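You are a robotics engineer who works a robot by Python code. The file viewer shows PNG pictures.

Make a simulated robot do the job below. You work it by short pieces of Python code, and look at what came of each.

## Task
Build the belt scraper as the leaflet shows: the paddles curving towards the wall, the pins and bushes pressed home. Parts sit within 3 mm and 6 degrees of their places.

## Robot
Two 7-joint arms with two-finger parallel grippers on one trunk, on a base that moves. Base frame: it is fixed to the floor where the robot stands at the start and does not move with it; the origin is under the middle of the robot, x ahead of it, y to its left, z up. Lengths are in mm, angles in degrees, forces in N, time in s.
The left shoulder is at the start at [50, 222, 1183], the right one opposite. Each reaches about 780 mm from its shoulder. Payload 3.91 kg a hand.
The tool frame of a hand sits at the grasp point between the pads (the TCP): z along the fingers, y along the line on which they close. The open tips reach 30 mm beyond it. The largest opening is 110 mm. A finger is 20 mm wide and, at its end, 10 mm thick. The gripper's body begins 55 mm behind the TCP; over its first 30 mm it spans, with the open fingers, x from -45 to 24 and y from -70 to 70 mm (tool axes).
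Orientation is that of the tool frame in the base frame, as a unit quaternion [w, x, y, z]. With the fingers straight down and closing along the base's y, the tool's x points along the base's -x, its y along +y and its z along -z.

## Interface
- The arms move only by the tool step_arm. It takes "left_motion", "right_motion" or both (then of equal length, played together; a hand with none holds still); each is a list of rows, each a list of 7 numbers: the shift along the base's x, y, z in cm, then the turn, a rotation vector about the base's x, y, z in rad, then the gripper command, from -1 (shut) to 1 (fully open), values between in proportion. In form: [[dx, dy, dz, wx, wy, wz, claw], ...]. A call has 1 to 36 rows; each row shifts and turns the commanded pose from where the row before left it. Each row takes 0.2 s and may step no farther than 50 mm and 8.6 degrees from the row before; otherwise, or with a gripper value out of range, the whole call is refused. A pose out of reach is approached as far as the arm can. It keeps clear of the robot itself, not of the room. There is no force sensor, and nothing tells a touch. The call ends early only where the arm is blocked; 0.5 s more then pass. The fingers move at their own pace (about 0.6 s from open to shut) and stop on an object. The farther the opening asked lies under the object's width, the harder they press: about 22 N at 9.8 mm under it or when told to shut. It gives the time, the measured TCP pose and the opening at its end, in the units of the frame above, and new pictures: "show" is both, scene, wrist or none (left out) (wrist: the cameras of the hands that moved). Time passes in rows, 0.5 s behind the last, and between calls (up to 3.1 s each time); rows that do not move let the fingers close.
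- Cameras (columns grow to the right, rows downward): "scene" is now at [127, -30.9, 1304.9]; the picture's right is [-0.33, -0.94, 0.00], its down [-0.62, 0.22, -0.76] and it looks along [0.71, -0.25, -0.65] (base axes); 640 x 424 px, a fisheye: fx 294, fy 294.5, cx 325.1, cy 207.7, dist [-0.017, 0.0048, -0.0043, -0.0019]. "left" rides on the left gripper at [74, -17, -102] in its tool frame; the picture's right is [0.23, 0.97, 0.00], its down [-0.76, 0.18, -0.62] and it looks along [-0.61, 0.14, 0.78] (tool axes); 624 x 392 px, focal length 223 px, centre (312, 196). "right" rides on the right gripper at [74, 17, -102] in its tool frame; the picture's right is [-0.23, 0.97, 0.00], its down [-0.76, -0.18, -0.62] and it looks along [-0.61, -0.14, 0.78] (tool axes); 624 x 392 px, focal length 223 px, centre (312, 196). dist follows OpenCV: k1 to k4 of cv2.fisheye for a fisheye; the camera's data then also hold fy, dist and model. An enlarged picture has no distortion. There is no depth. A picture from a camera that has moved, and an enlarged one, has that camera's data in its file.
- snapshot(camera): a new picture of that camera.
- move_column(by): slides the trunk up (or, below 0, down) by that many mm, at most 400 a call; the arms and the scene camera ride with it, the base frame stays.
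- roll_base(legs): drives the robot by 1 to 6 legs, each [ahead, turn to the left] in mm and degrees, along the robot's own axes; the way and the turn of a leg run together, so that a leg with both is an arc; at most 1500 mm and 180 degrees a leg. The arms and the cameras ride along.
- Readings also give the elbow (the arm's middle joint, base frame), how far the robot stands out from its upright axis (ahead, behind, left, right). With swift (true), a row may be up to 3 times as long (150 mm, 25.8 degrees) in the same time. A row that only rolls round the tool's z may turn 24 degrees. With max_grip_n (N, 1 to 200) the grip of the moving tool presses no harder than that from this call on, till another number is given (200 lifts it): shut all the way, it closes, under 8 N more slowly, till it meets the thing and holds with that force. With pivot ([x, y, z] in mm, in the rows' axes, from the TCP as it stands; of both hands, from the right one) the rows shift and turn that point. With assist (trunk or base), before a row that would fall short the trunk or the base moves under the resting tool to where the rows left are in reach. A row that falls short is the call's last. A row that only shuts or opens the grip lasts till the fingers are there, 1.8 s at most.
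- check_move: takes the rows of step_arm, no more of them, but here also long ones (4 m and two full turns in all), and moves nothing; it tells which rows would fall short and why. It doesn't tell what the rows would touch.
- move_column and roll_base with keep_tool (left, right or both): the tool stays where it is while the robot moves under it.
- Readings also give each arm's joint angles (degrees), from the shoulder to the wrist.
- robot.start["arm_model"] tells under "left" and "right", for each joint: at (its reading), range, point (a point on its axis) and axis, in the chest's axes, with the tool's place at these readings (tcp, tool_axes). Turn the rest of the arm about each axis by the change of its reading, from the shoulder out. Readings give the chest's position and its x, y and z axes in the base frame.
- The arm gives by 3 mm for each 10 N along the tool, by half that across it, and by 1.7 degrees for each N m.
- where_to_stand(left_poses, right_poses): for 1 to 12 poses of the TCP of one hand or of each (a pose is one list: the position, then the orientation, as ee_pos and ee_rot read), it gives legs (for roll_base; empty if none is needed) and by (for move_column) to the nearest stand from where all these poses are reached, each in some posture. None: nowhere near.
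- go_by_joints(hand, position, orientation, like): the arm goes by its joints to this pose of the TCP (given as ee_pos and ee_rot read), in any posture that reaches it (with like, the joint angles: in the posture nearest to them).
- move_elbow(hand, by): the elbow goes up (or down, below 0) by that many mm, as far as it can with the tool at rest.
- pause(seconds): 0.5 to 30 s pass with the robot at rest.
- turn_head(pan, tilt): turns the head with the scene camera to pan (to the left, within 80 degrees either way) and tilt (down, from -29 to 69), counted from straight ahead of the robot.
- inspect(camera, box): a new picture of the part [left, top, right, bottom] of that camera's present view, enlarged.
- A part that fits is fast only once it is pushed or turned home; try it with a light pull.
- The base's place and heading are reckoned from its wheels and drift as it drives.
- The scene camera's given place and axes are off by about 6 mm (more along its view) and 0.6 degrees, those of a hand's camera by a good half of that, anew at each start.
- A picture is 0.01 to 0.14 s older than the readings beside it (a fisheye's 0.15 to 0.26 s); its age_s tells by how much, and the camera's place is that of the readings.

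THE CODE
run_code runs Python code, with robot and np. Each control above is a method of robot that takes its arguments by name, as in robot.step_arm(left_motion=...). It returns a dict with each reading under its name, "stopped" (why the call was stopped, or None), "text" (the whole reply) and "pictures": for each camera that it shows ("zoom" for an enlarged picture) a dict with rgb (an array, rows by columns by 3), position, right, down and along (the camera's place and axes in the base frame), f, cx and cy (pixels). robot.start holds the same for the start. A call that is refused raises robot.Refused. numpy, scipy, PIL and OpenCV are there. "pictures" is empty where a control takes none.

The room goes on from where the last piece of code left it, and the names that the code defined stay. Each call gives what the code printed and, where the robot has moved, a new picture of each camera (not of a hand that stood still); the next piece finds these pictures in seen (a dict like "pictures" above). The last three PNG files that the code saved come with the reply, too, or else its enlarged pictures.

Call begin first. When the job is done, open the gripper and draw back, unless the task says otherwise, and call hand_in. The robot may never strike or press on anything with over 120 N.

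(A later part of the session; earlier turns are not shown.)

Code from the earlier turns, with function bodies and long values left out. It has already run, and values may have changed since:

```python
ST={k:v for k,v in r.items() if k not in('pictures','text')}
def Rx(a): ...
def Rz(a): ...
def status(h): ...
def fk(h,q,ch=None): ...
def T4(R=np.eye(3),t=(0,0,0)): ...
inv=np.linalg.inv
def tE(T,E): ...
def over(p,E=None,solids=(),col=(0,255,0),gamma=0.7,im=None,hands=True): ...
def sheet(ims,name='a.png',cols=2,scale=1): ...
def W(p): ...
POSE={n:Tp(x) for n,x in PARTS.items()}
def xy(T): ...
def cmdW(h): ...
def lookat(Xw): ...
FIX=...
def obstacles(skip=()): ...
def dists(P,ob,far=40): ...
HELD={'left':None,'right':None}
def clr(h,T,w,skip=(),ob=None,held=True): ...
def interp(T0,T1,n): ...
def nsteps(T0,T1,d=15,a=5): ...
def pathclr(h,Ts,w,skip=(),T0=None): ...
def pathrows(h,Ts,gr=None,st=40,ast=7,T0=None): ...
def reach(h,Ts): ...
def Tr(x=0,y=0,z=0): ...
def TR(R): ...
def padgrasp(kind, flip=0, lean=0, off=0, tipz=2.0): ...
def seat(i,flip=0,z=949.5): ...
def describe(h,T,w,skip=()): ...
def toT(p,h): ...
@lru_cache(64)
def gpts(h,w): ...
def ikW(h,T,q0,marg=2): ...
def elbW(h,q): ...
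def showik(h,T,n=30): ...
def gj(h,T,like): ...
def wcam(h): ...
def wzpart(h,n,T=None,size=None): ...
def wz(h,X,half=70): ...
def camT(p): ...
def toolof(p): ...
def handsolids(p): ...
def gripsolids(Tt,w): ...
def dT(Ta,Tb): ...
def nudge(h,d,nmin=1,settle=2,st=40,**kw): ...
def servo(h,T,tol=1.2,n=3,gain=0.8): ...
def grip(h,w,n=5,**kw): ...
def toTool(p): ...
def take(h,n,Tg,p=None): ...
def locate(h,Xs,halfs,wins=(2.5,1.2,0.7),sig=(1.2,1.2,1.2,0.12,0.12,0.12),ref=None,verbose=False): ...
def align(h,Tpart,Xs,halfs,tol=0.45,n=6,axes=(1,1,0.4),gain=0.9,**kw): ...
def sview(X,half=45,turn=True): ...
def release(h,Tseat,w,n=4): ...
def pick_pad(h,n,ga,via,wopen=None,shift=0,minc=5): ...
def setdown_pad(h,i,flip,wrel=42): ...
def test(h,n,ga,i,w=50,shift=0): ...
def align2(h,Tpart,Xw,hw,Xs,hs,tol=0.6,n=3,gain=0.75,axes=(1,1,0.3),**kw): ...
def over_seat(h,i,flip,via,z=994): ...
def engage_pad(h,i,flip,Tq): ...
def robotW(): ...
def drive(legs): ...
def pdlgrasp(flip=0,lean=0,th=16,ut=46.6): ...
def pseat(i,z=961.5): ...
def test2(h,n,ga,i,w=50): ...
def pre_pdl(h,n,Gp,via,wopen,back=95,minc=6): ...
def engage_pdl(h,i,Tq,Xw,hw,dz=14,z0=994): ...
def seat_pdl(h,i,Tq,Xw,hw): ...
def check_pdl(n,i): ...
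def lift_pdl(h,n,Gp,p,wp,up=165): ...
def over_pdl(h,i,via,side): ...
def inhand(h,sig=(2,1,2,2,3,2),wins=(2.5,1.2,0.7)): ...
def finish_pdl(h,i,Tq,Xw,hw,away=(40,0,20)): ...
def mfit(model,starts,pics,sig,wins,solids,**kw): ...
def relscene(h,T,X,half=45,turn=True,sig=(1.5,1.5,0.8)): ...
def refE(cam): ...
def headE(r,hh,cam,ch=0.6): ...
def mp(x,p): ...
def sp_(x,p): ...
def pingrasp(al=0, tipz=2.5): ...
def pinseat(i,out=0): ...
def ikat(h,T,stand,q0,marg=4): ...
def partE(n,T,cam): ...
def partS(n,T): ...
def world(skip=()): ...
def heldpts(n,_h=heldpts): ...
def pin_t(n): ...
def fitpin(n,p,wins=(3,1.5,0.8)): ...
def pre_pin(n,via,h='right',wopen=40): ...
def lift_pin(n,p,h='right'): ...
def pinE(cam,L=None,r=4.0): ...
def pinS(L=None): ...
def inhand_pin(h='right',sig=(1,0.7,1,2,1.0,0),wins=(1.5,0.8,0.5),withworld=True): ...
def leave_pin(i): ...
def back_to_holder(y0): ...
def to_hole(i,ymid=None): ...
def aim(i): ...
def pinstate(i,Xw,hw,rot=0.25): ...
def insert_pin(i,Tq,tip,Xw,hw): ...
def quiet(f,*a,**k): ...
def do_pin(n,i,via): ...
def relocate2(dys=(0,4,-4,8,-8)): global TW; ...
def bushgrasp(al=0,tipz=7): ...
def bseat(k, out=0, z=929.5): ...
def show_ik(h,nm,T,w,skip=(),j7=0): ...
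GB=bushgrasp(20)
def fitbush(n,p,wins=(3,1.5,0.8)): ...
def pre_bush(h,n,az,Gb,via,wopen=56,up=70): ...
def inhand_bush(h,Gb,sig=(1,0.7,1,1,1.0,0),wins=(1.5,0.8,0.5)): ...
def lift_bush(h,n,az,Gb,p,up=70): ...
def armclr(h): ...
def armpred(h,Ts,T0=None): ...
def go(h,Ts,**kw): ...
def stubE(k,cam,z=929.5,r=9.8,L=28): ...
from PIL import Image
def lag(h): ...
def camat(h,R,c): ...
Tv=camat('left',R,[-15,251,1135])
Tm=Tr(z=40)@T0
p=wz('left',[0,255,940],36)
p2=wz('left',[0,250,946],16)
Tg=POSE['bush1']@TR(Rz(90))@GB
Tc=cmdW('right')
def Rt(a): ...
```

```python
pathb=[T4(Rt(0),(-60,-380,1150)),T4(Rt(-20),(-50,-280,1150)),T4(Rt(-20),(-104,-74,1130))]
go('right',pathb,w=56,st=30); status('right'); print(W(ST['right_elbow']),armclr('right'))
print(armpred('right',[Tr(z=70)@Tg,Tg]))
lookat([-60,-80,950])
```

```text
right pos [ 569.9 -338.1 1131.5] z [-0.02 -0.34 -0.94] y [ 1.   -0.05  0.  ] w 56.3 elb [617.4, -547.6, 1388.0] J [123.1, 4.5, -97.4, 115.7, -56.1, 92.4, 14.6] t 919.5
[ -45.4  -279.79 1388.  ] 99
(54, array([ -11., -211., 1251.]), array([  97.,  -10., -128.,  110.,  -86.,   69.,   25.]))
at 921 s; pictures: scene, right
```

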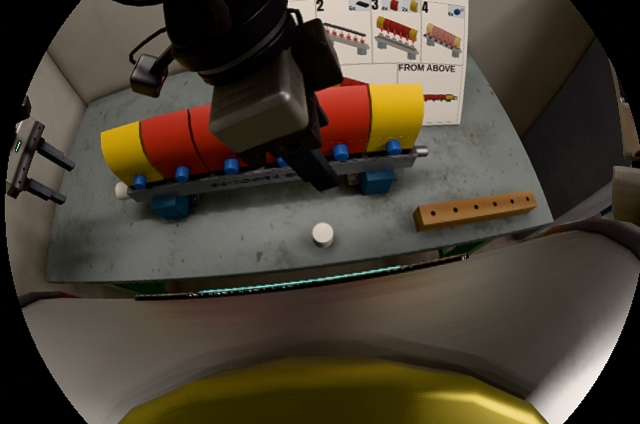

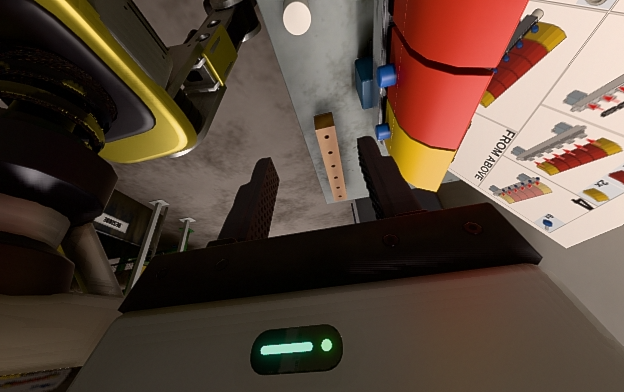

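```python
p,ims=pre_bush('right','bush1',90,GB,[]); status('right'); print(armclr('right'))
sheet(ims)
```

```text
fit [-104.46  -82.76  850.  ] n 42 med 0.12 inl 0.95 sd [0.11 0.17 0.  ]
elbow [ -15.01 -232.26 1302.9 ]
fit [-105.15  -84.28  850.  ] n 42 med 0.08 inl 0.95 sd [0.11 0.22 0.  ]
fit [-104.38  -82.74  850.  ] n 42 med 0.16 inl 0.95 sd [0.12 0.23 0.  ]
at grasp [ 0.28 -1.11  0.2  -0.02  0.27 -0.34]
fit [-104.4   -83.74  850.  ] n 42 med 0.09 inl 0.98 sd [0.11 0.23 0.  ]
at grasp [ 0.04 -0.72  0.13  0.47  0.28  0.16]
elbow [  -6.82 -222.02 1242.5 ]
right pos [ 568.5 -343.1  889.1] z [-0.02 -0.33 -0.94] y [ 1.   -0.05 -0.  ] w 56.3 elb [658.9, -491.9, 1242.5] J [95.8, -7.3, -126.6, 111.1, -88.5, 70.5, 25.0] t 926.0
51.7
at 926 s; pictures: scene, right, a.png
```

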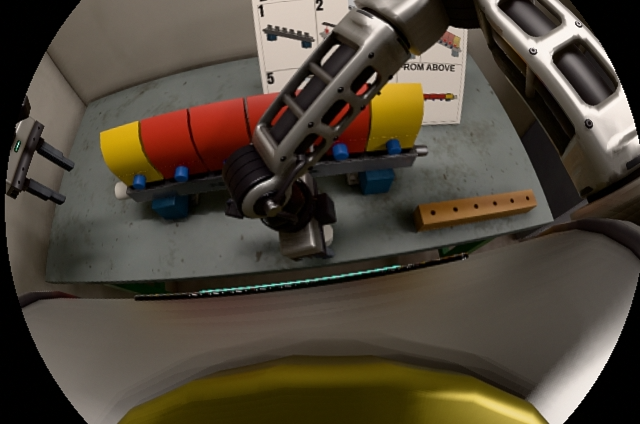

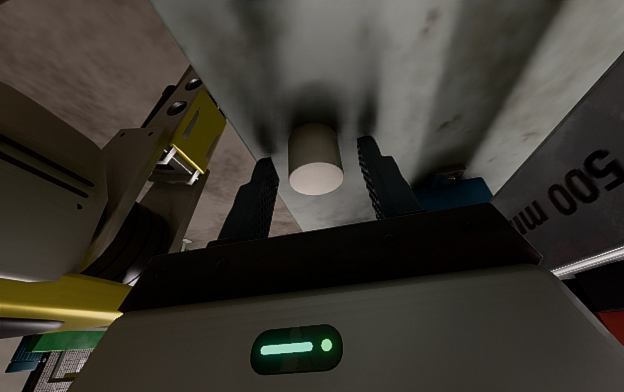

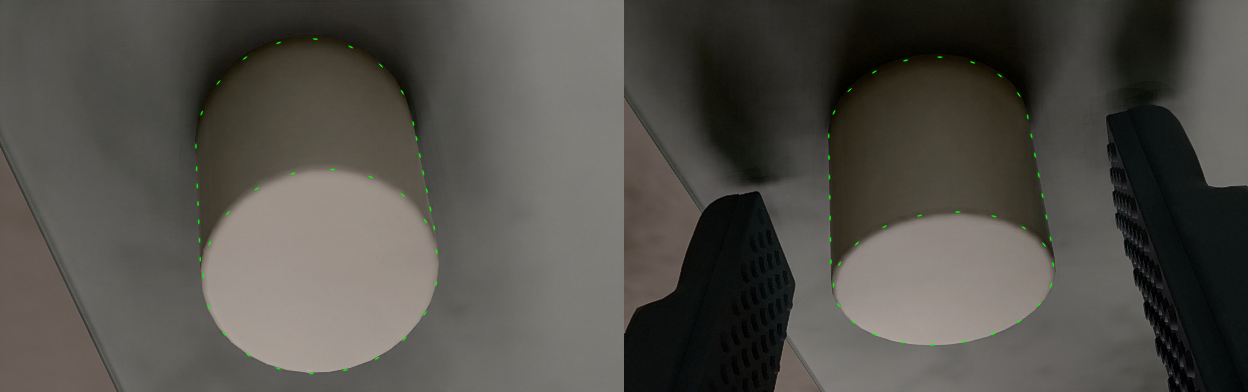

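```python
im=lift_bush('right','bush1',90,GB,p); status('right'); print(armclr('right'))
Tpre=bseat(-1,45)@inv(HELD['right'][1]); print(np.round(Tpre,2))
back=[T4(Rt(-20),(-104,-74,1135)),T4(Rt(-20),(-50,-280,1155)),T4(Rt(0),(-50,-380,1150)),T4(Rt(35),(-20,-380,1050)),Tr(0,-10,30)@Tpre,Tpre]
print(pathclr('right',back,33), reach('right',back))
for k in range(1,len(back)+1): print('   ',armpred('right',back[:k]))
sheet([im])
```

```text
grip 33.1
33.1
fit [ 0.39 -0.16  0.28  0.2  -0.67  0.  ] n 28 med 0.09 inl 1.00 sd [0.51 0.19 0.42 0.58 0.54 0.  ]
bush vs plan [ 1.   -0.1   0.21  0.2  -0.67  0.  ]
right pos [ 569.3 -343.2  958.7] z [-0.02 -0.33 -0.94] y [ 1.   -0.05 -0.  ] w 33.1 elb [654.1, -514.5, 1286.4] J [104.0, -3.0, -117.8, 117.0, -80.4, 76.1, 23.4] t 929.9
87.4
[[   0.      1.      0.     -0.23]
 [   0.35   -0.      0.94 -333.33]
 [   0.94    0.     -0.35  935.72]
 [   0.      0.      0.      1.  ]]
{'R1': 34.8, 'R4': 37.4, 'pin4': 33.7, 'stubs': 16.3, 'holder': 34.7} None
    (99, array([ -44., -283., 1380.]), array([122.,   5., -96., 116., -57.,  94.,  15.]))
    (99, array([-124., -494., 1336.]), array([ 124.,   50., -101.,  131.,  -68.,  107.,  -12.]))
    (99, array([-248., -572., 1252.]), array([ 124.,   83., -100.,  128.,  -72.,  106.,  -42.]))
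    (99, array([-295., -577., 1216.]), array([ 111.,   94., -113.,  115.,  -59.,   76.,  -73.]))
    (99, array([-221., -567., 1214.]), array([  92.,   79., -131.,   94.,   -9.,   64., -124.]))
    (99, array([-201., -560., 1205.]), array([  86.,   74., -131.,   91.,   -5.,   62., -130.]))
at 930 s; pictures: scene, right, a.png
```

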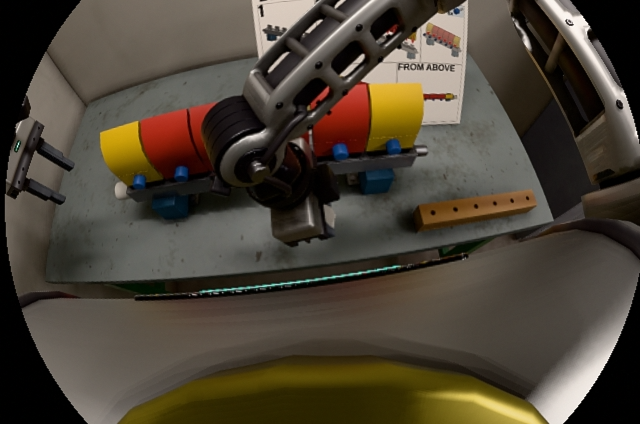

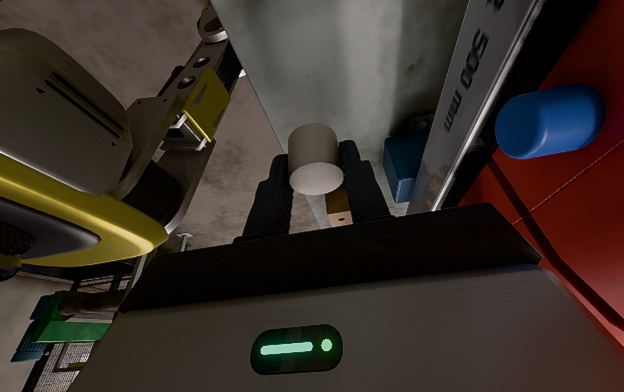

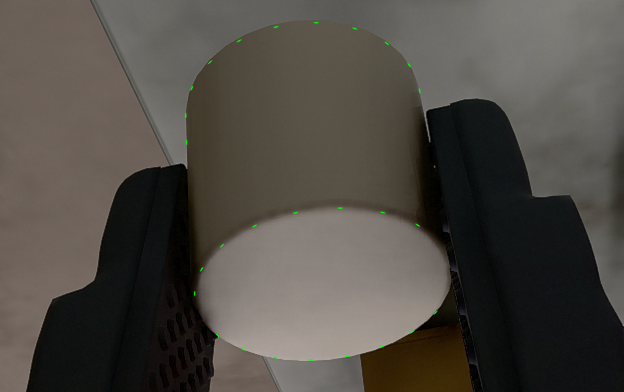

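```python
print({k:(v.min(0).round(),v.max(0).round()) for k,v in FIX.items()})
go('right',back[:3],st=30); status('right'); print(armclr('right'))
lookat([0,-520,1000])
```

```text
{'leaf': (array([ 102., -420.,  850.]), array([ 283.,   -5., 1095.])), 'table': (array([-155., -605.,  810.]), array([450., 605., 850.])), 'wallL': (array([-1500.,   618.,     0.]), array([1000.,  900., 2500.])), 'wallB': (array([  450., -2000.,     0.]), array([ 900.,  900., 2500.])), 'holder': (array([-118., -520.,  850.]), array([ -82., -250.,  888.])), 'footL': (array([-38., 150., 850.]), array([ 38., 215., 910.])), 'footR': (array([ -38., -215.,  850.]), array([  38., -150.,  910.])), 'stubs': (array([ -10., -279.,  920.]), array([ 10., 279., 940.]))}
right pos [ 607.1 -649.  1152.2] z [ 0.01 -0.   -1.  ] y [ 1.   -0.05  0.01] w 33.1 elb [403.2, -828.5, 1252.6] J [126.6, 83.4, -101.7, 128.5, -71.4, 106.2, -42.3] t 934.1
99
at 936 s; pictures: scene, right
```

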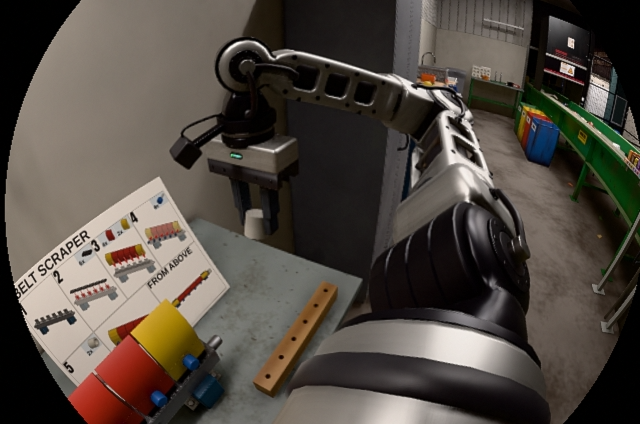

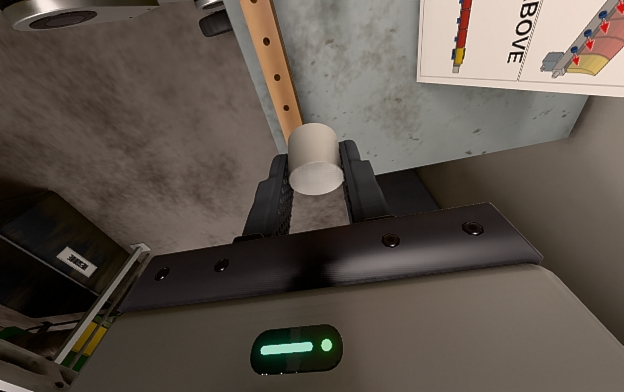

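```python
pr=seen['right']
def rayb(p,u,v):
    d=np.array(p['right'])*(u-p['cx'])/p['f']+np.array(p['down'])*(v-p['cy'])/p['f']+np.array(p['along']); return np.array(p['position']),d
for u,v in ((385,175),(413,170),(355,200)):
    o,d=rayb(pr,u,v); print(u,v,W(o+d*(0-o[2])/d[2]).round())
r=robot.inspect(camera='right',box=[300,120,480,233]); 
Image.fromarray((255*(r['pictures']['zoom']['rgb']/255)**0.6).astype('uint8')).save('a.png')
q,e=ikW('right',Tr(0,-10,30)@Tpre,np.array([92,79,-131,94,-9,64,-124.])); print(W(fk('right',q)[2]).round())
```

```text
385 175 [  268. -1218.     0.]
413 170 [  449. -1221.     0.]
355 200 [   48. -1390.     0.]
[[-299. -216. 1226.]
 [-298. -280. 1226.]
 [-279. -367. 1227.]
 [-220. -568. 1215.]
 [-146. -566. 1156.]
 [  -1. -521. 1033.]
 [  -1. -470. 1013.]]
at 936 s; pictures: a.png
```

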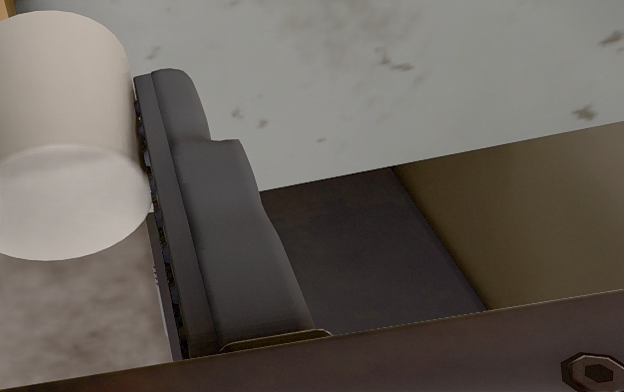

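```python
o,d=rayb(pr,440,207); oW=W(o); dW=W(o+d)-oW; print('cabinet corner',(oW+dW*(450-oW[0])/dW[0]).round())
go('right',back[3:5],st=25); status('right'); print(armclr('right'))
go('right',Tpre,st=10,settle=2); status('right')
i1=inhand_bush('right',GB)
T,info,ims,x=locate('right',[[0,-255,950]],[130]); print('err',dT(bseat(-1,45),T@HELD['right'][1]),info['n'])
Tq,im=relscene('right',T,[0,-275,935],32,turn=True); print(dT(bseat(-1,45),Tq))
sheet([ims[0],i1,im])
```

```text
cabinet corner [  450. -1207.   385.]
right pos [ 656.7 -612.5  966.2] z [ 0.05  0.93 -0.36] y [ 1.   -0.06  0.  ] w 33.1 elb [423.1, -828.1, 1211.4] J [88.5, 79.5, -126.8, 94.7, -10.8, 63.6, -123.2] t 938.3
99
right pos [ 658.4 -604.2  937.6] z [ 0.05  0.93 -0.36] y [ 1.   -0.06  0.  ] w 33.1 elb [443.1, -823.2, 1204.2] J [83.0, 75.3, -126.5, 91.9, -7.1, 61.5, -128.8] t 939.5
fit [ 0.58  0.01  0.13 -0.07 -0.    0.  ] n 28 med 0.08 inl 1.00 sd [0.47 0.18 0.41 0.54 0.52 0.  ]
bush vs plan [ 1.58 -0.11  0.34  0.13 -0.67 -0.  ]
err [ 1.28  0.81 -1.92  0.31  0.1   0.13] 75
scene: bench [-0.01 -0.27 -0.06] 27 part-bench [ 0.36  2.56 -0.04] 35 inl 0.85 0.89
[ 0.92 -1.75 -1.88  0.31  0.1   0.13]
at 941 s; pictures: scene, right, a.png
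```

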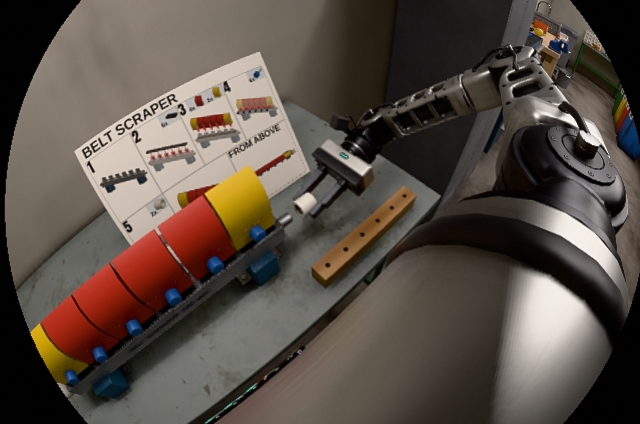

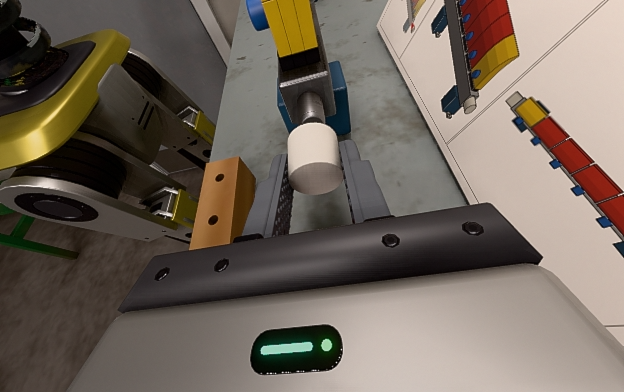

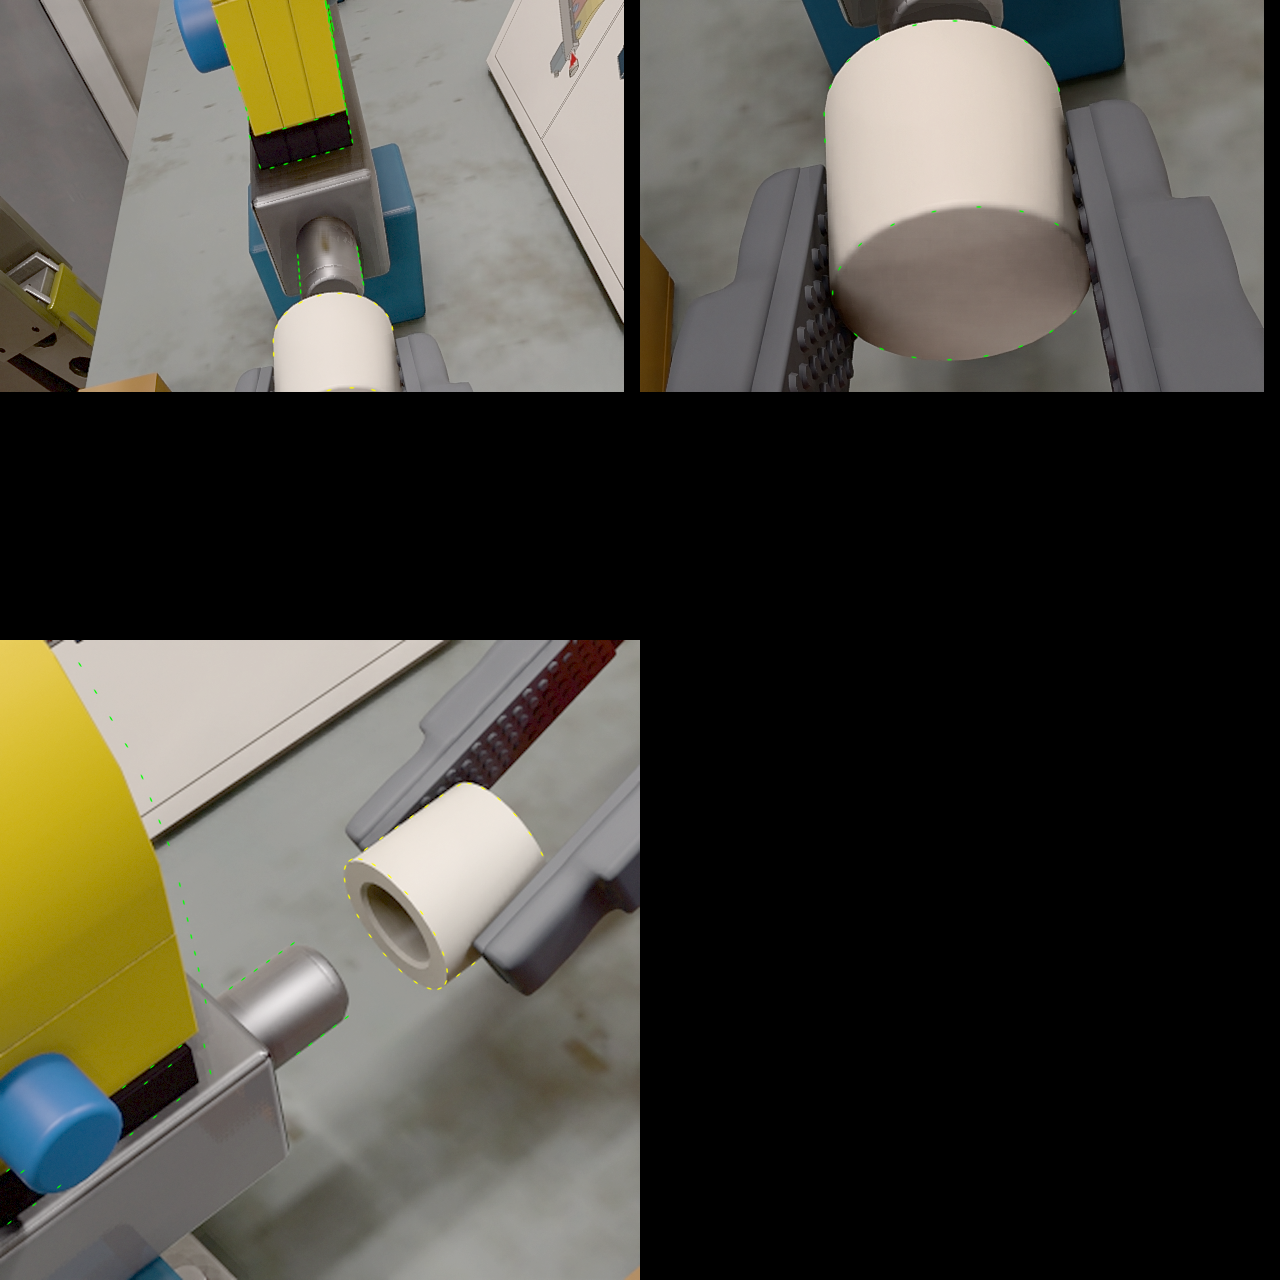

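```python
def relscene(h,T,X,half=45,turn=True,sig=(1.5,1.5,0.8)):
    p=sview(X,half,turn); n=HELD[h][0]; Tq=T@HELD[h][1]; ws=world(); hs=partS(n,Tq); RE=refE(p['position']); PE=partE(n,Tq,p['position'])
    xb,ib=mfit(lambda x,p:RE+np.r_[x,0,0,0],[np.array(d,float) for d in([0,3,0],[0,1.5,0],[0,4.5,0])],[p],(1.5,1.5,1.5),(2.0,1.2,0.7),lambda x,p:[v+x for v in ws]+hs)
    xp,ip=mfit(lambda x,p:PE+np.r_[x,0,0,0],[xb+d for d in([0,0,0],[0,1.6,0],[0,-1.6,0],[1.5,0,0],[-1.5,0,0])],[p],(1.5,1.5,sig[2]),(1.5,0.7),lambda x,p:[v+xb for v in ws]+[v+x for v in hs])
    so=[v+xb for v in ws]+[v+xp for v in hs]
    im=over(p,tE(Tr(*xb),RE),so,gamma=0.55); im=over(p,PE+np.r_[xp,0,0,0],so,col=(255,255,0),im=im)
    print('scene: bench',xb,ib['n'],'part-bench',xp-xb,ip['n'],'inl %.2f %.2f'%(ib['inl'],ip['inl']))
    return Tr(*(xp-xb))@Tq,im
Tq,im=relscene('right',T,[0,-275,935],32,turn=False); print(dT(bseat(-1,45),Tq))
nudge('right',[0.8,7,-1.3],st=3); lag('right')
Tq,ims=align2('right',bseat(-1,38),[[0,-255,950]],[130],[0,-275,935],32,tol=0.6,n=2,gain=0.55,axes=(1,0.2,1))
sheet(ims)
```

```text
scene: bench [0.26 1.19 0.66] 39 part-bench [ 0.23 -0.58  0.12] 35 inl 1.00 0.89
[ 1.05  1.39 -2.04  0.31  0.1   0.13]
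meas [   0.3 -326.3  936.3] lag [ 0.31 -0.04 -1.88  0.19 -0.01 -0.  ] w 33.1 stop None
scene: bench [0.26 1.19 0.66] 40 part-bench [ 0.4  -0.76  0.11] 34 inl 1.00 0.85
 wrist err [ 0.38 -0.72  1.65] n 71 med 0.15 both [ 0.77 -1.48  1.76 -0.23 -0.02 -0.17]
scene: bench [0.26 1.19 0.66] 39 part-bench [ 0.36 -0.56  0.09] 34 inl 1.00 0.85
 wrist err [-0.47 -0.29  0.14] n 74 med 0.14 both [-0.11 -0.84  0.23  0.2   0.09  0.02]
at 946 s; pictures: scene, right, a.png
```

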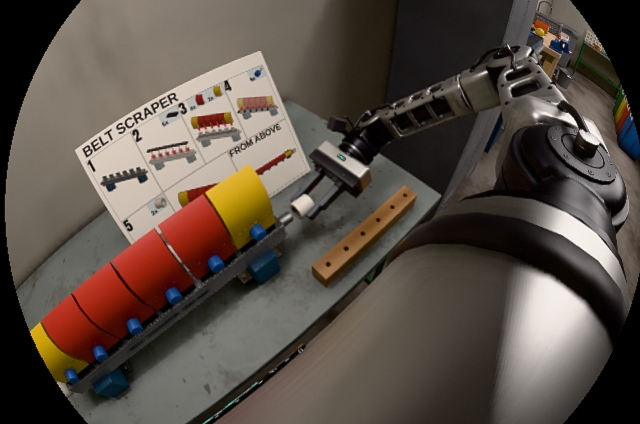

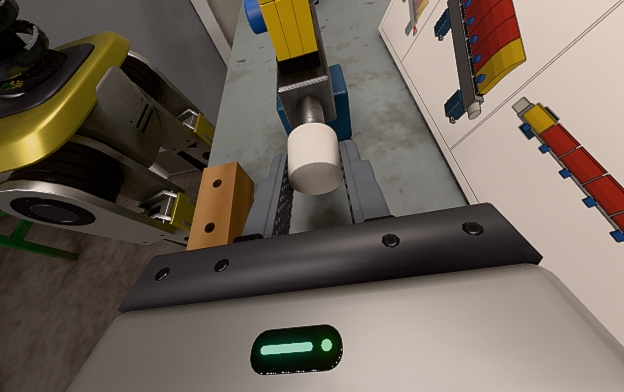

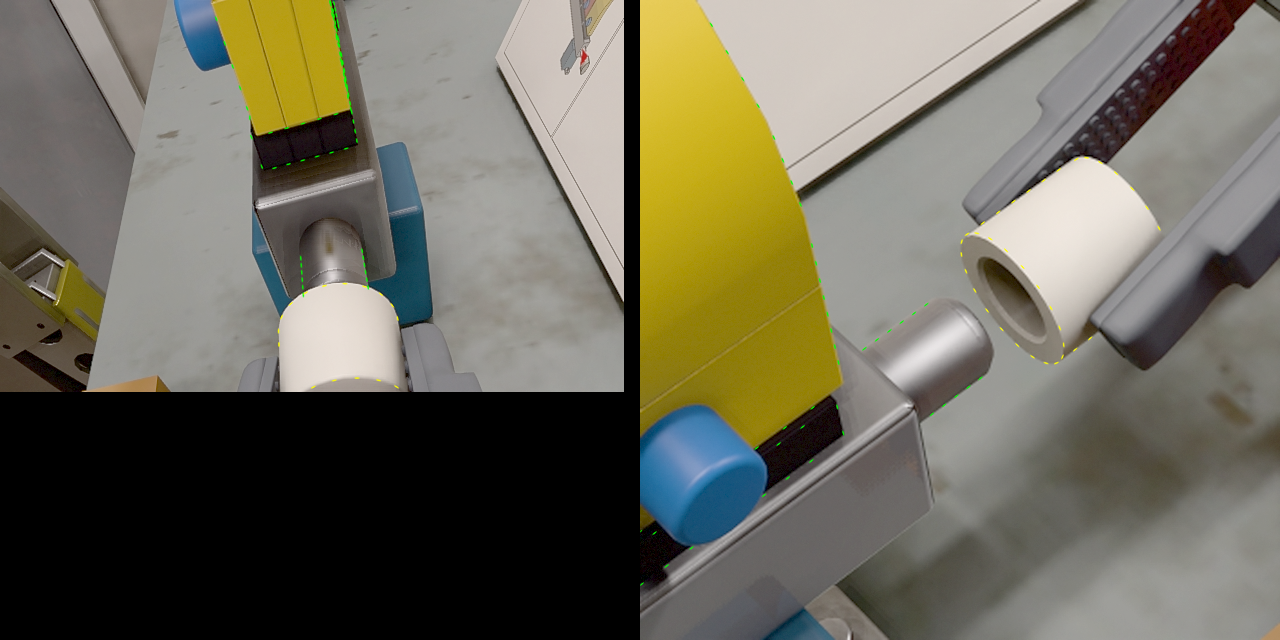

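```python
lag('right')
nudge('right',[0,8,0],st=3); lag('right')
T,info,ims,x=locate('right',[[0,-255,950]],[130]); print('err',dT(bseat(-1,31),T@HELD['right'][1]))
nudge('right',[0,7,0],st=1.5); lag('right')
T,info,ims,x=locate('right',[[0,-255,950]],[130]); i1=inhand_bush('right',GB); print('err',dT(bseat(-1,24),T@HELD['right'][1]))
Tq,im=relscene('right',T,[0,-275,935],32,turn=False); print(dT(bseat(-1,24),Tq))
sheet([ims[0],im])
```

```text
meas [   0.3 -326.7  934.9] lag [-0.07  1.16 -1.53 -0.04 -0.01  0.09] w 33.1 stop None
meas [  -0.7 -317.8  934.4] lag [ 0.89  0.3  -1.03  0.03  0.02 -0.09] w 33.1 stop None
err [ 0.91 -0.38  0.39 -0.08 -0.01 -0.04]
meas [  -0.7 -311.5  933.9] lag [ 0.91  0.99 -0.53 -0.26 -0.01  0.09] w 33.1 stop None
fit [ 0.19 -0.02  0.17 -0.06 -0.    0.  ] n 27 med 0.08 inl 1.00 sd [0.47 0.19 0.41 0.58 0.52 0.  ]
bush vs plan [ 1.77 -0.15  0.51  0.07 -0.68 -0.  ]
err [ 0.74 -0.15  0.55 -0.37 -0.04  0.13]
scene: bench [0.2  1.25 0.69] 39 part-bench [0.33 0.14 0.06] 33 inl 1.00 0.85
[ 0.4  -0.29  0.48 -0.37 -0.04  0.13]
at 949 s; pictures: scene, right, a.png
```

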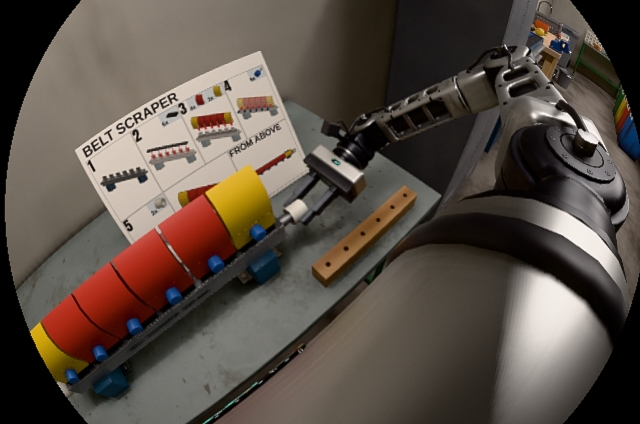

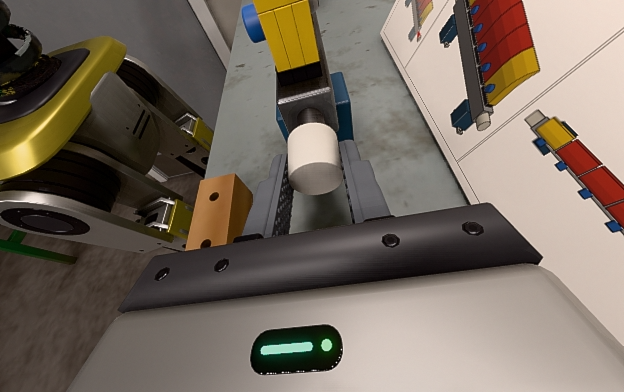

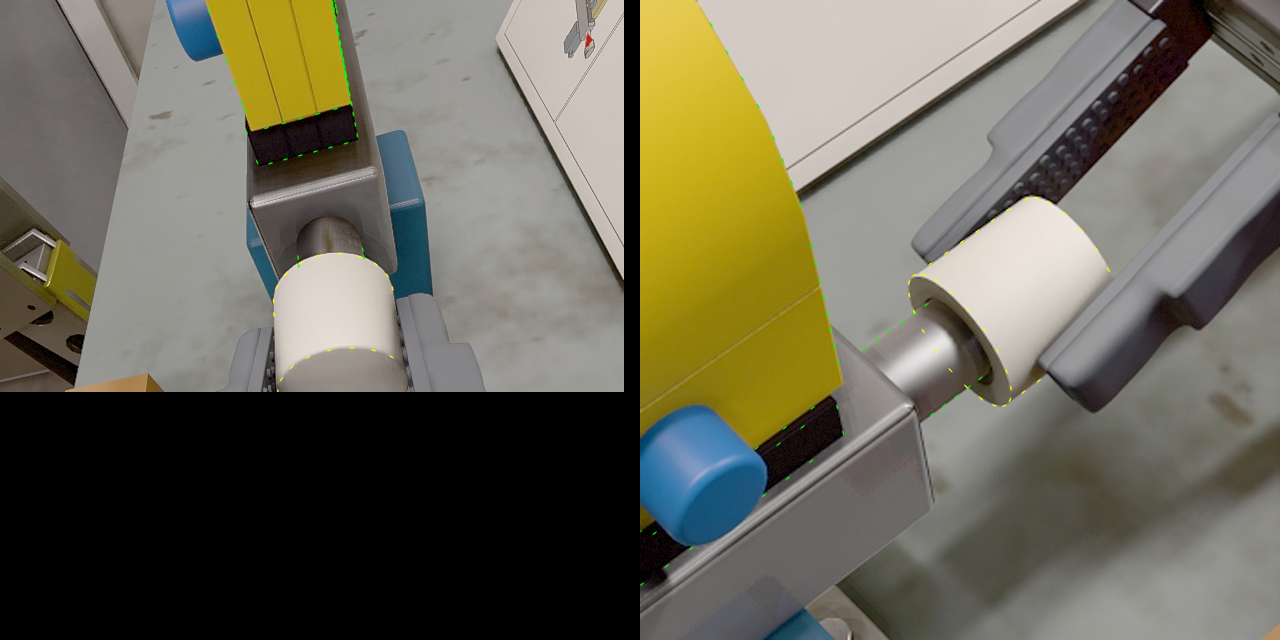

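```python
nudge('right',[0.3,12,0.3],st=2); dl=lag('right')
if dl[1]<4:
    for d in (5,3,2,2,2):
        nudge('right',[0,d,0],st=1.5); print(np.round(cmdW('right')[1,3],1),end=' '); dl=lag('right')
        if dl[1]>5: break
T,info,ims,x=locate('right',[[0,-255,950]],[130]); i1=inhand_bush('right',GB); print('err',dT(bseat(-1),T@HELD['right'][1]))
Tq,im=relscene('right',T,[0,-265,935],32,turn=False); print(dT(bseat(-1),Tq))
sheet([ims[0],im])
```

```text
meas [  -0.2 -298.7  935.3] lag [ 0.67  0.15 -1.63  0.21 -0.11  0.11] w 33.1 stop None
-293.5 meas [  -0.5 -294.3  935.1] lag [ 1.    0.76 -1.43 -0.02 -0.03 -0.02] w 33.1 stop None
-290.5 meas [   0.3 -289.9  933.7] lag [ 0.22 -0.59 -0.03 -0.04 -0.01  0.09] w 33.1 stop None
-288.5 meas [  -0.5 -289.2  934. ] lag [ 0.96  0.65 -0.33 -0.04 -0.01  0.09] w 33.1 stop None
-286.5 meas [  -0.1 -289.3  934.7] lag [ 0.66  2.74 -1.03 -0.33 -0.08  0.05] w 33.1 stop None
-284.5 meas [  -0.1 -289.3  934.7] lag [ 0.66  4.74 -1.03 -0.26 -0.14  0.  ] w 33.1 stop None
fit [ 0.14  0.05  0.06 -0.17 -0.38  0.  ] n 29 med 0.08 inl 1.00 sd [0.46 0.17 0.4  0.54 0.53 0.  ]
bush vs plan [ 2.02 -0.15  0.57 -0.1  -1.06 -0.  ]
err [-0.02  1.12 -0.44 -0.75 -0.13  0.21]
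scene: bench [0.6  1.04 0.44] 30 part-bench [-0.14  0.33 -0.02] 18 inl 1.00 0.94
[ 0.12  0.79 -0.42 -0.75 -0.13  0.21]
at 957 s; pictures: scene, right, a.png
```

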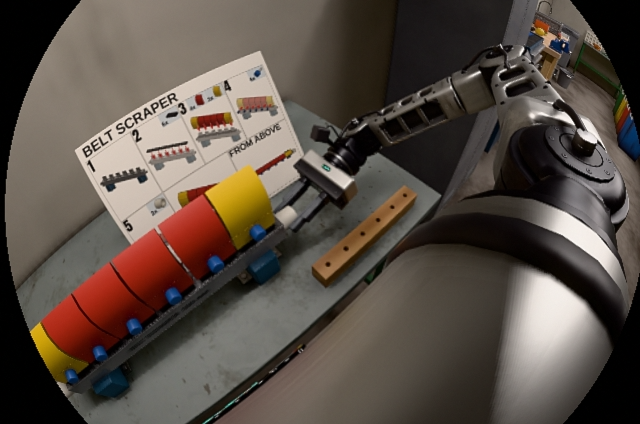

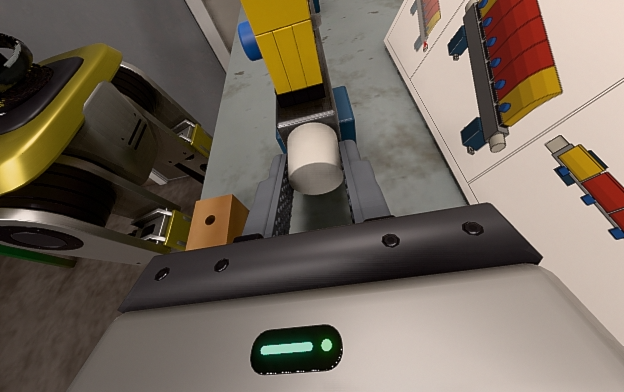

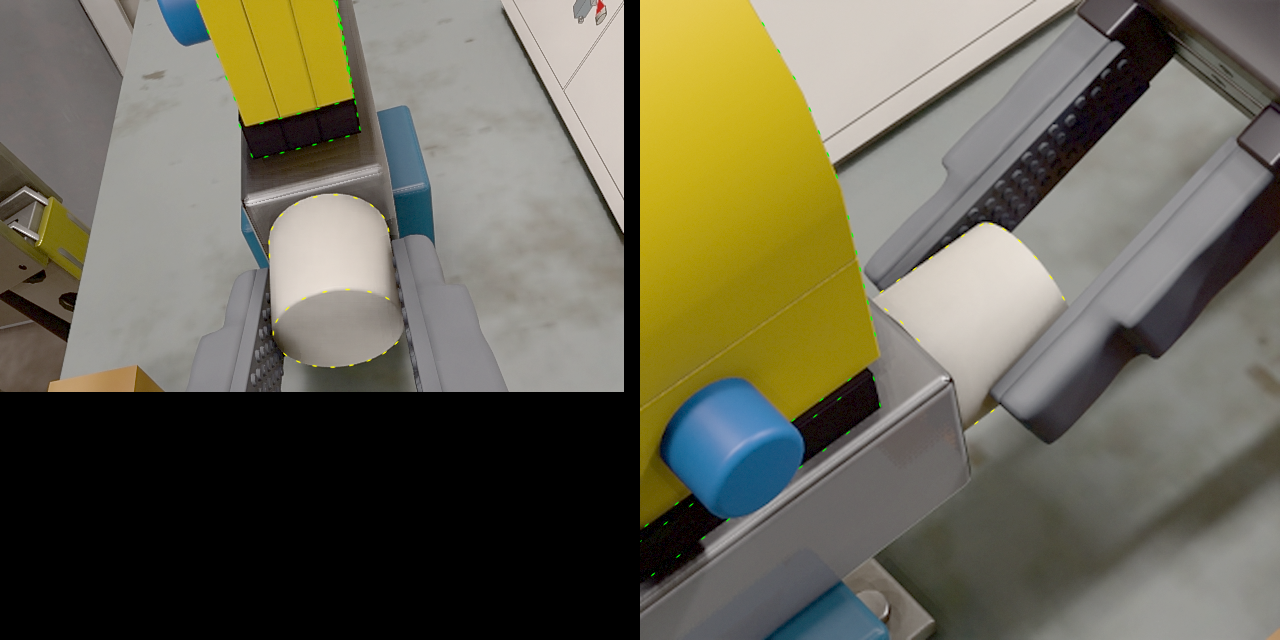

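```python
for d in (2.3,2.3):
    nudge('right',[0,d,0],st=1); print(np.round(cmdW('right')[1,3],1),end=' '); dl=lag('right')
T,info,ims,x=locate('right',[[0,-255,950]],[130]); i1=inhand_bush('right',GB); print('err',dT(bseat(-1),T@HELD['right'][1]))
nudge('right',[0,-9,0],st=2); print(np.round(cmdW('right')[1,3],1),end=' '); lag('right')
for d in (2,1.6):
    nudge('right',[0,-d,0],st=1); print(np.round(cmdW('right')[1,3],1),end=' '); lag('right')
    T,info,ims,x=locate('right',[[0,-255,950]],[130]); print('err',dT(bseat(-1),T@HELD['right'][1]))
i1=inhand_bush('right',GB)
sheet([ims[0],i1])
```

```text
-282.2 meas [  -0.1 -289.3  934.7] lag [ 0.66  7.04 -1.03 -0.15 -0.12  0.11] w 33.1 stop None
-279.9 meas [  -0.1 -289.3  934.7] lag [ 0.66  9.34 -1.03  0.03 -0.16  0.18] w 33.1 stop None
fit [ 0.09  0.04  0.04 -0.09 -0.24  0.  ] n 29 med 0.08 inl 1.00 sd [0.47 0.18 0.4  0.56 0.53 0.  ]
bush vs plan [ 2.19 -0.13  0.62 -0.19 -1.3  -0.  ]
err [-0.01  1.14 -0.48 -0.74 -0.09  0.5 ]
-288.9 meas [  -0.1 -289.3  934.8] lag [ 0.66  0.34 -1.13 -0.08 -0.05  0.16] w 33.1 stop None
-290.9 meas [  -0.1 -289.3  934.8] lag [ 0.66 -1.66 -1.13 -0.02 -0.12  0.12] w 33.1 stop None
err [-0.05  1.14 -0.43 -0.73 -0.1   0.44]
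-292.5 meas [  -0.1 -289.3  934.8] lag [ 0.66 -3.26 -1.13 -0.02 -0.12  0.12] w 33.1 stop None
err [-0.04  1.1  -0.42 -0.71 -0.12  0.36]
fit [ 0.01 -0.02 -0.01 -0.02 -0.16  0.  ] n 29 med 0.09 inl 1.00 sd [0.47 0.18 0.4  0.56 0.53 0.  ]
bush vs plan [ 2.25 -0.16  0.61 -0.21 -1.45 -0.  ]
at 963 s; pictures: scene, a.png
```

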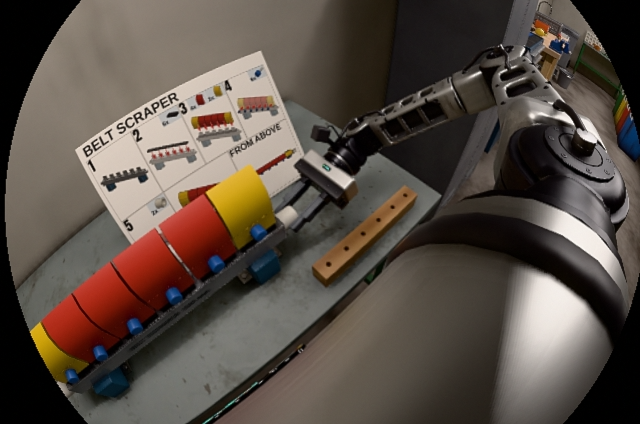

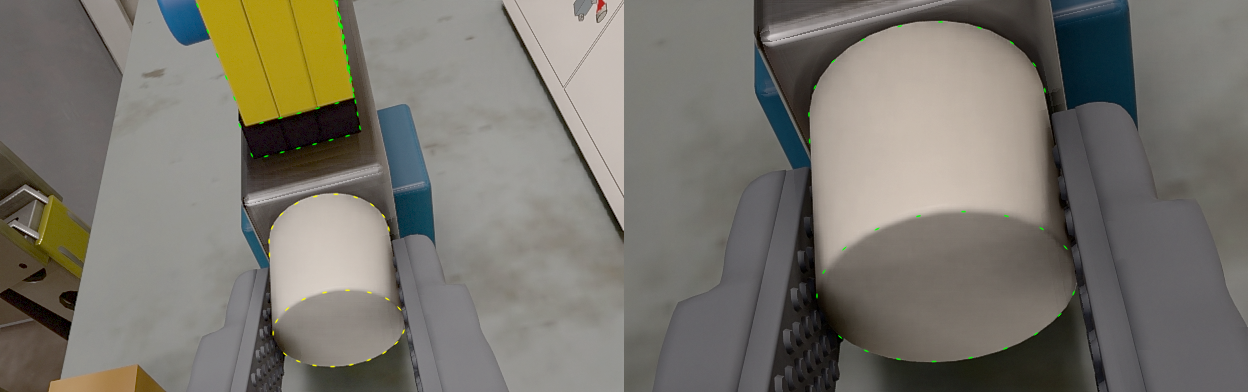

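```python
nudge('right',[0,11,0],st=2); lag('right')
nudge('right',[-0.4,-7.8,0.7],st=2); lag('right')
print(release('right',bseat(-1),50))
go('right',cmdW('right')@Tr(z=-40),skip=('bush1',),st=10,minc=2); status('right')
T0=cmdW('right'); R=Rx(-52)@T0[:3,:3]
Tv=camat('right',R,[-15,-251,1135]); Tm=Tr(z=40)@T0; print(np.round(Tv[:3,3],1))
print(pathclr('right',[Tm,Tv],50), reach('right',[Tm,Tv]), armpred('right',[Tm,Tv]))
```

```text
meas [  -0.1 -289.3  934.8] lag [ 0.66  7.74 -1.13 -0.04 -0.01  0.09] w 33.1 stop None
meas [  -0.1 -289.3  934.8] lag [ 0.26 -0.06 -0.43  0.08 -0.11  0.11] w 33.1 stop None
49.8
right pos [ 659.9 -597.6  949.9] z [ 0.05  0.93 -0.35] y [ 1.   -0.05 -0.  ] w 49.8 elb [434.8, -820.8, 1204.6] J [81.9, 77.0, -122.5, 94.4, -9.5, 60.9, -125.2] t 968.0
[ -31.9 -291.  1015.5]
{'stubs': 27.1, 'bush1': 19.5, 'Y2': 34.9} None (99, array([-216., -566., 1243.]), array([ 109.,   78., -117.,  132.,  -82.,   67.,  -39.]))
at 968 s; pictures: scene, right
```

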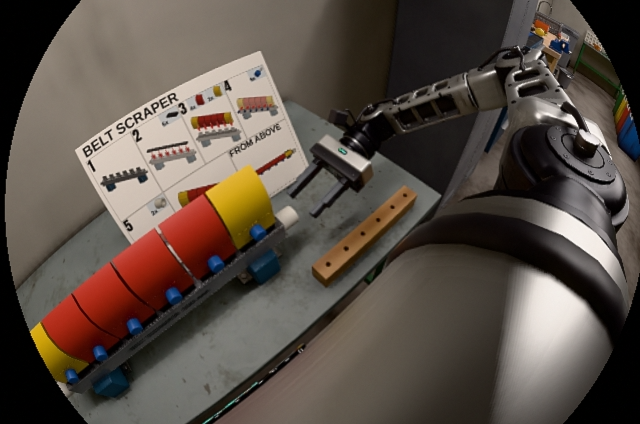

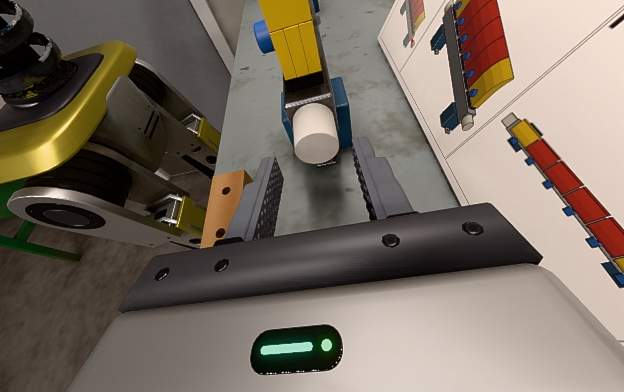

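```python
go('right',[Tm,Tv],st=20); status('right'); print(armclr('right'))
p=wz('right',[0,-255,940],36); print(p['position']); p2=wz('right',[0,-250,946],16)
sheet([p['rgb'],p2['rgb']])
```

```text
right pos [ 629.7 -558.2 1016.9] z [ 0.02  0.3  -0.95] y [ 1.   -0.05  0.  ] w 49.8 elb [430.0, -825.4, 1242.0] J [104.8, 78.3, -113.2, 131.7, -82.6, 67.5, -39.1] t 970.5
99
[ -17.08 -251.65 1138.53]
at 971 s; pictures: scene, right, a.png
```

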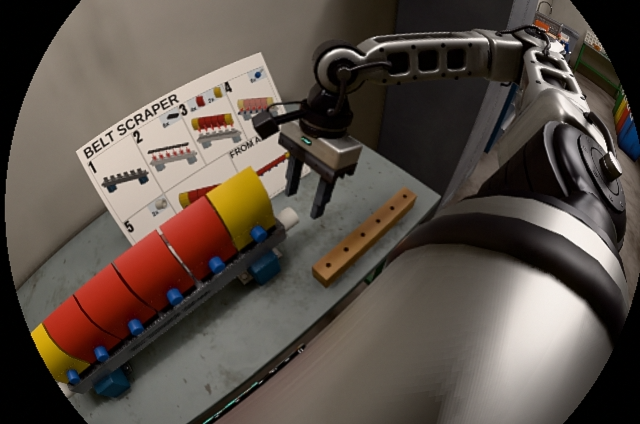

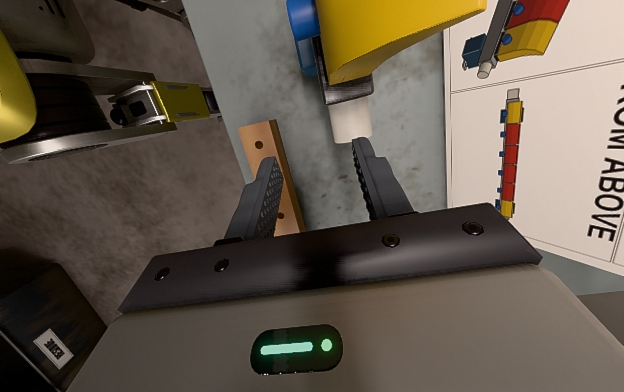

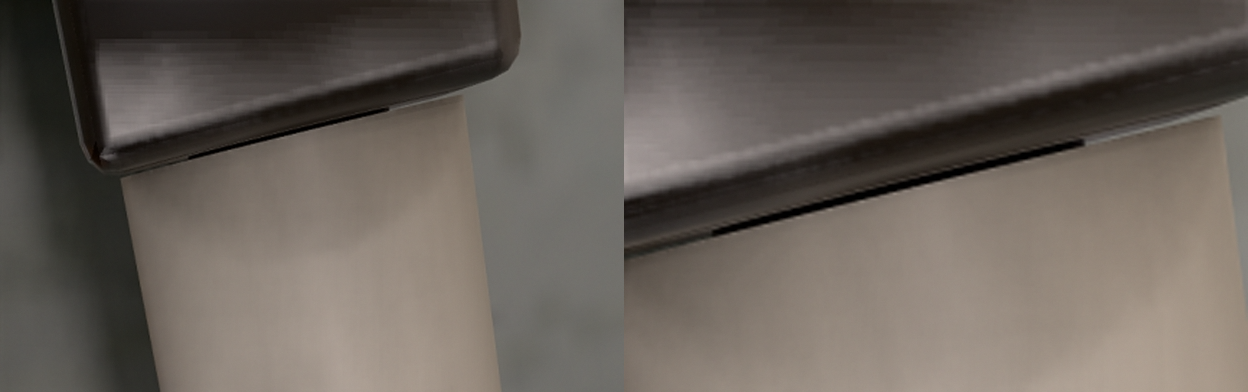

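```python
go('right',Tr(-20,-90,70)@cmdW('right'),st=25); 
print(pathclr('right',[cmdW('right')],110),pathclr('left',[cmdW('left')],110))
grip('right',110,4); grip('left',110,4); status('left'); status('right')
ims=[]
for y in (160,0,-160):
    ims.append(sview([-10,y,985],125,True)['rgb'])
ims.append(sview([190,-212,975],230,True)['rgb'])
sheet([(255*(i/255)**0.75).astype('uint8') for i in ims])
lookat([60,0,950])
```

```text
{} {}
left pos [ 659.9   60.  1064.6] z [-0.02 -0.3  -0.95] y [-1.    0.06  0.  ] w 110.0 elb [389.1, 209.0, 1232.5] J [73.8, 94.7, -70.4, 114.4, -70.7, 86.9, -71.0] t 974.8
right pos [ 604.  -648.3 1086.4] z [ 0.02  0.3  -0.95] y [ 1.   -0.05  0.  ] w 109.9 elb [345.7, -833.3, 1214.7] J [113.0, 95.5, -102.1, 127.5, -70.4, 89.8, -55.4] t 974.8
Traceback (most recent call last):
  File "code147", line 7, in <module>
    ims.append(sview([190,-212,975],230,True)['rgb'])
               ~~~~~^^^^^^^^^^^^^^^^^^^^^^^^^
  File "code53", line 3, in sview
    s=lookat(X) if turn else head(*ST['head pan, tilt']); return toW(zat('scene',B(X),half,s))
                                                                     ~~~^^^^^^^^^^^^^^^^^^^^^
  File "code28", line 19, in zat
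    return fix(zoom(cam,[u-half,v-hv,u+half,v+hv]))
               ~~~~^^^^^^^^^^^^^^^^^^^^^^^^^^^^^^^
  File "code18", line 22, in zoom
    r=robot.inspect(camera=cam,box=[float(b) for b in box]); z=dict(r['pictures']['zoom']); z['cam']=cam; z['box']=box
Refused: -36.0 is not a number from 0 to 424
at 981 s; pictures: scene, right, left, 1605_zoom.png, 1607_zoom.png, 1609_zoom.png
```

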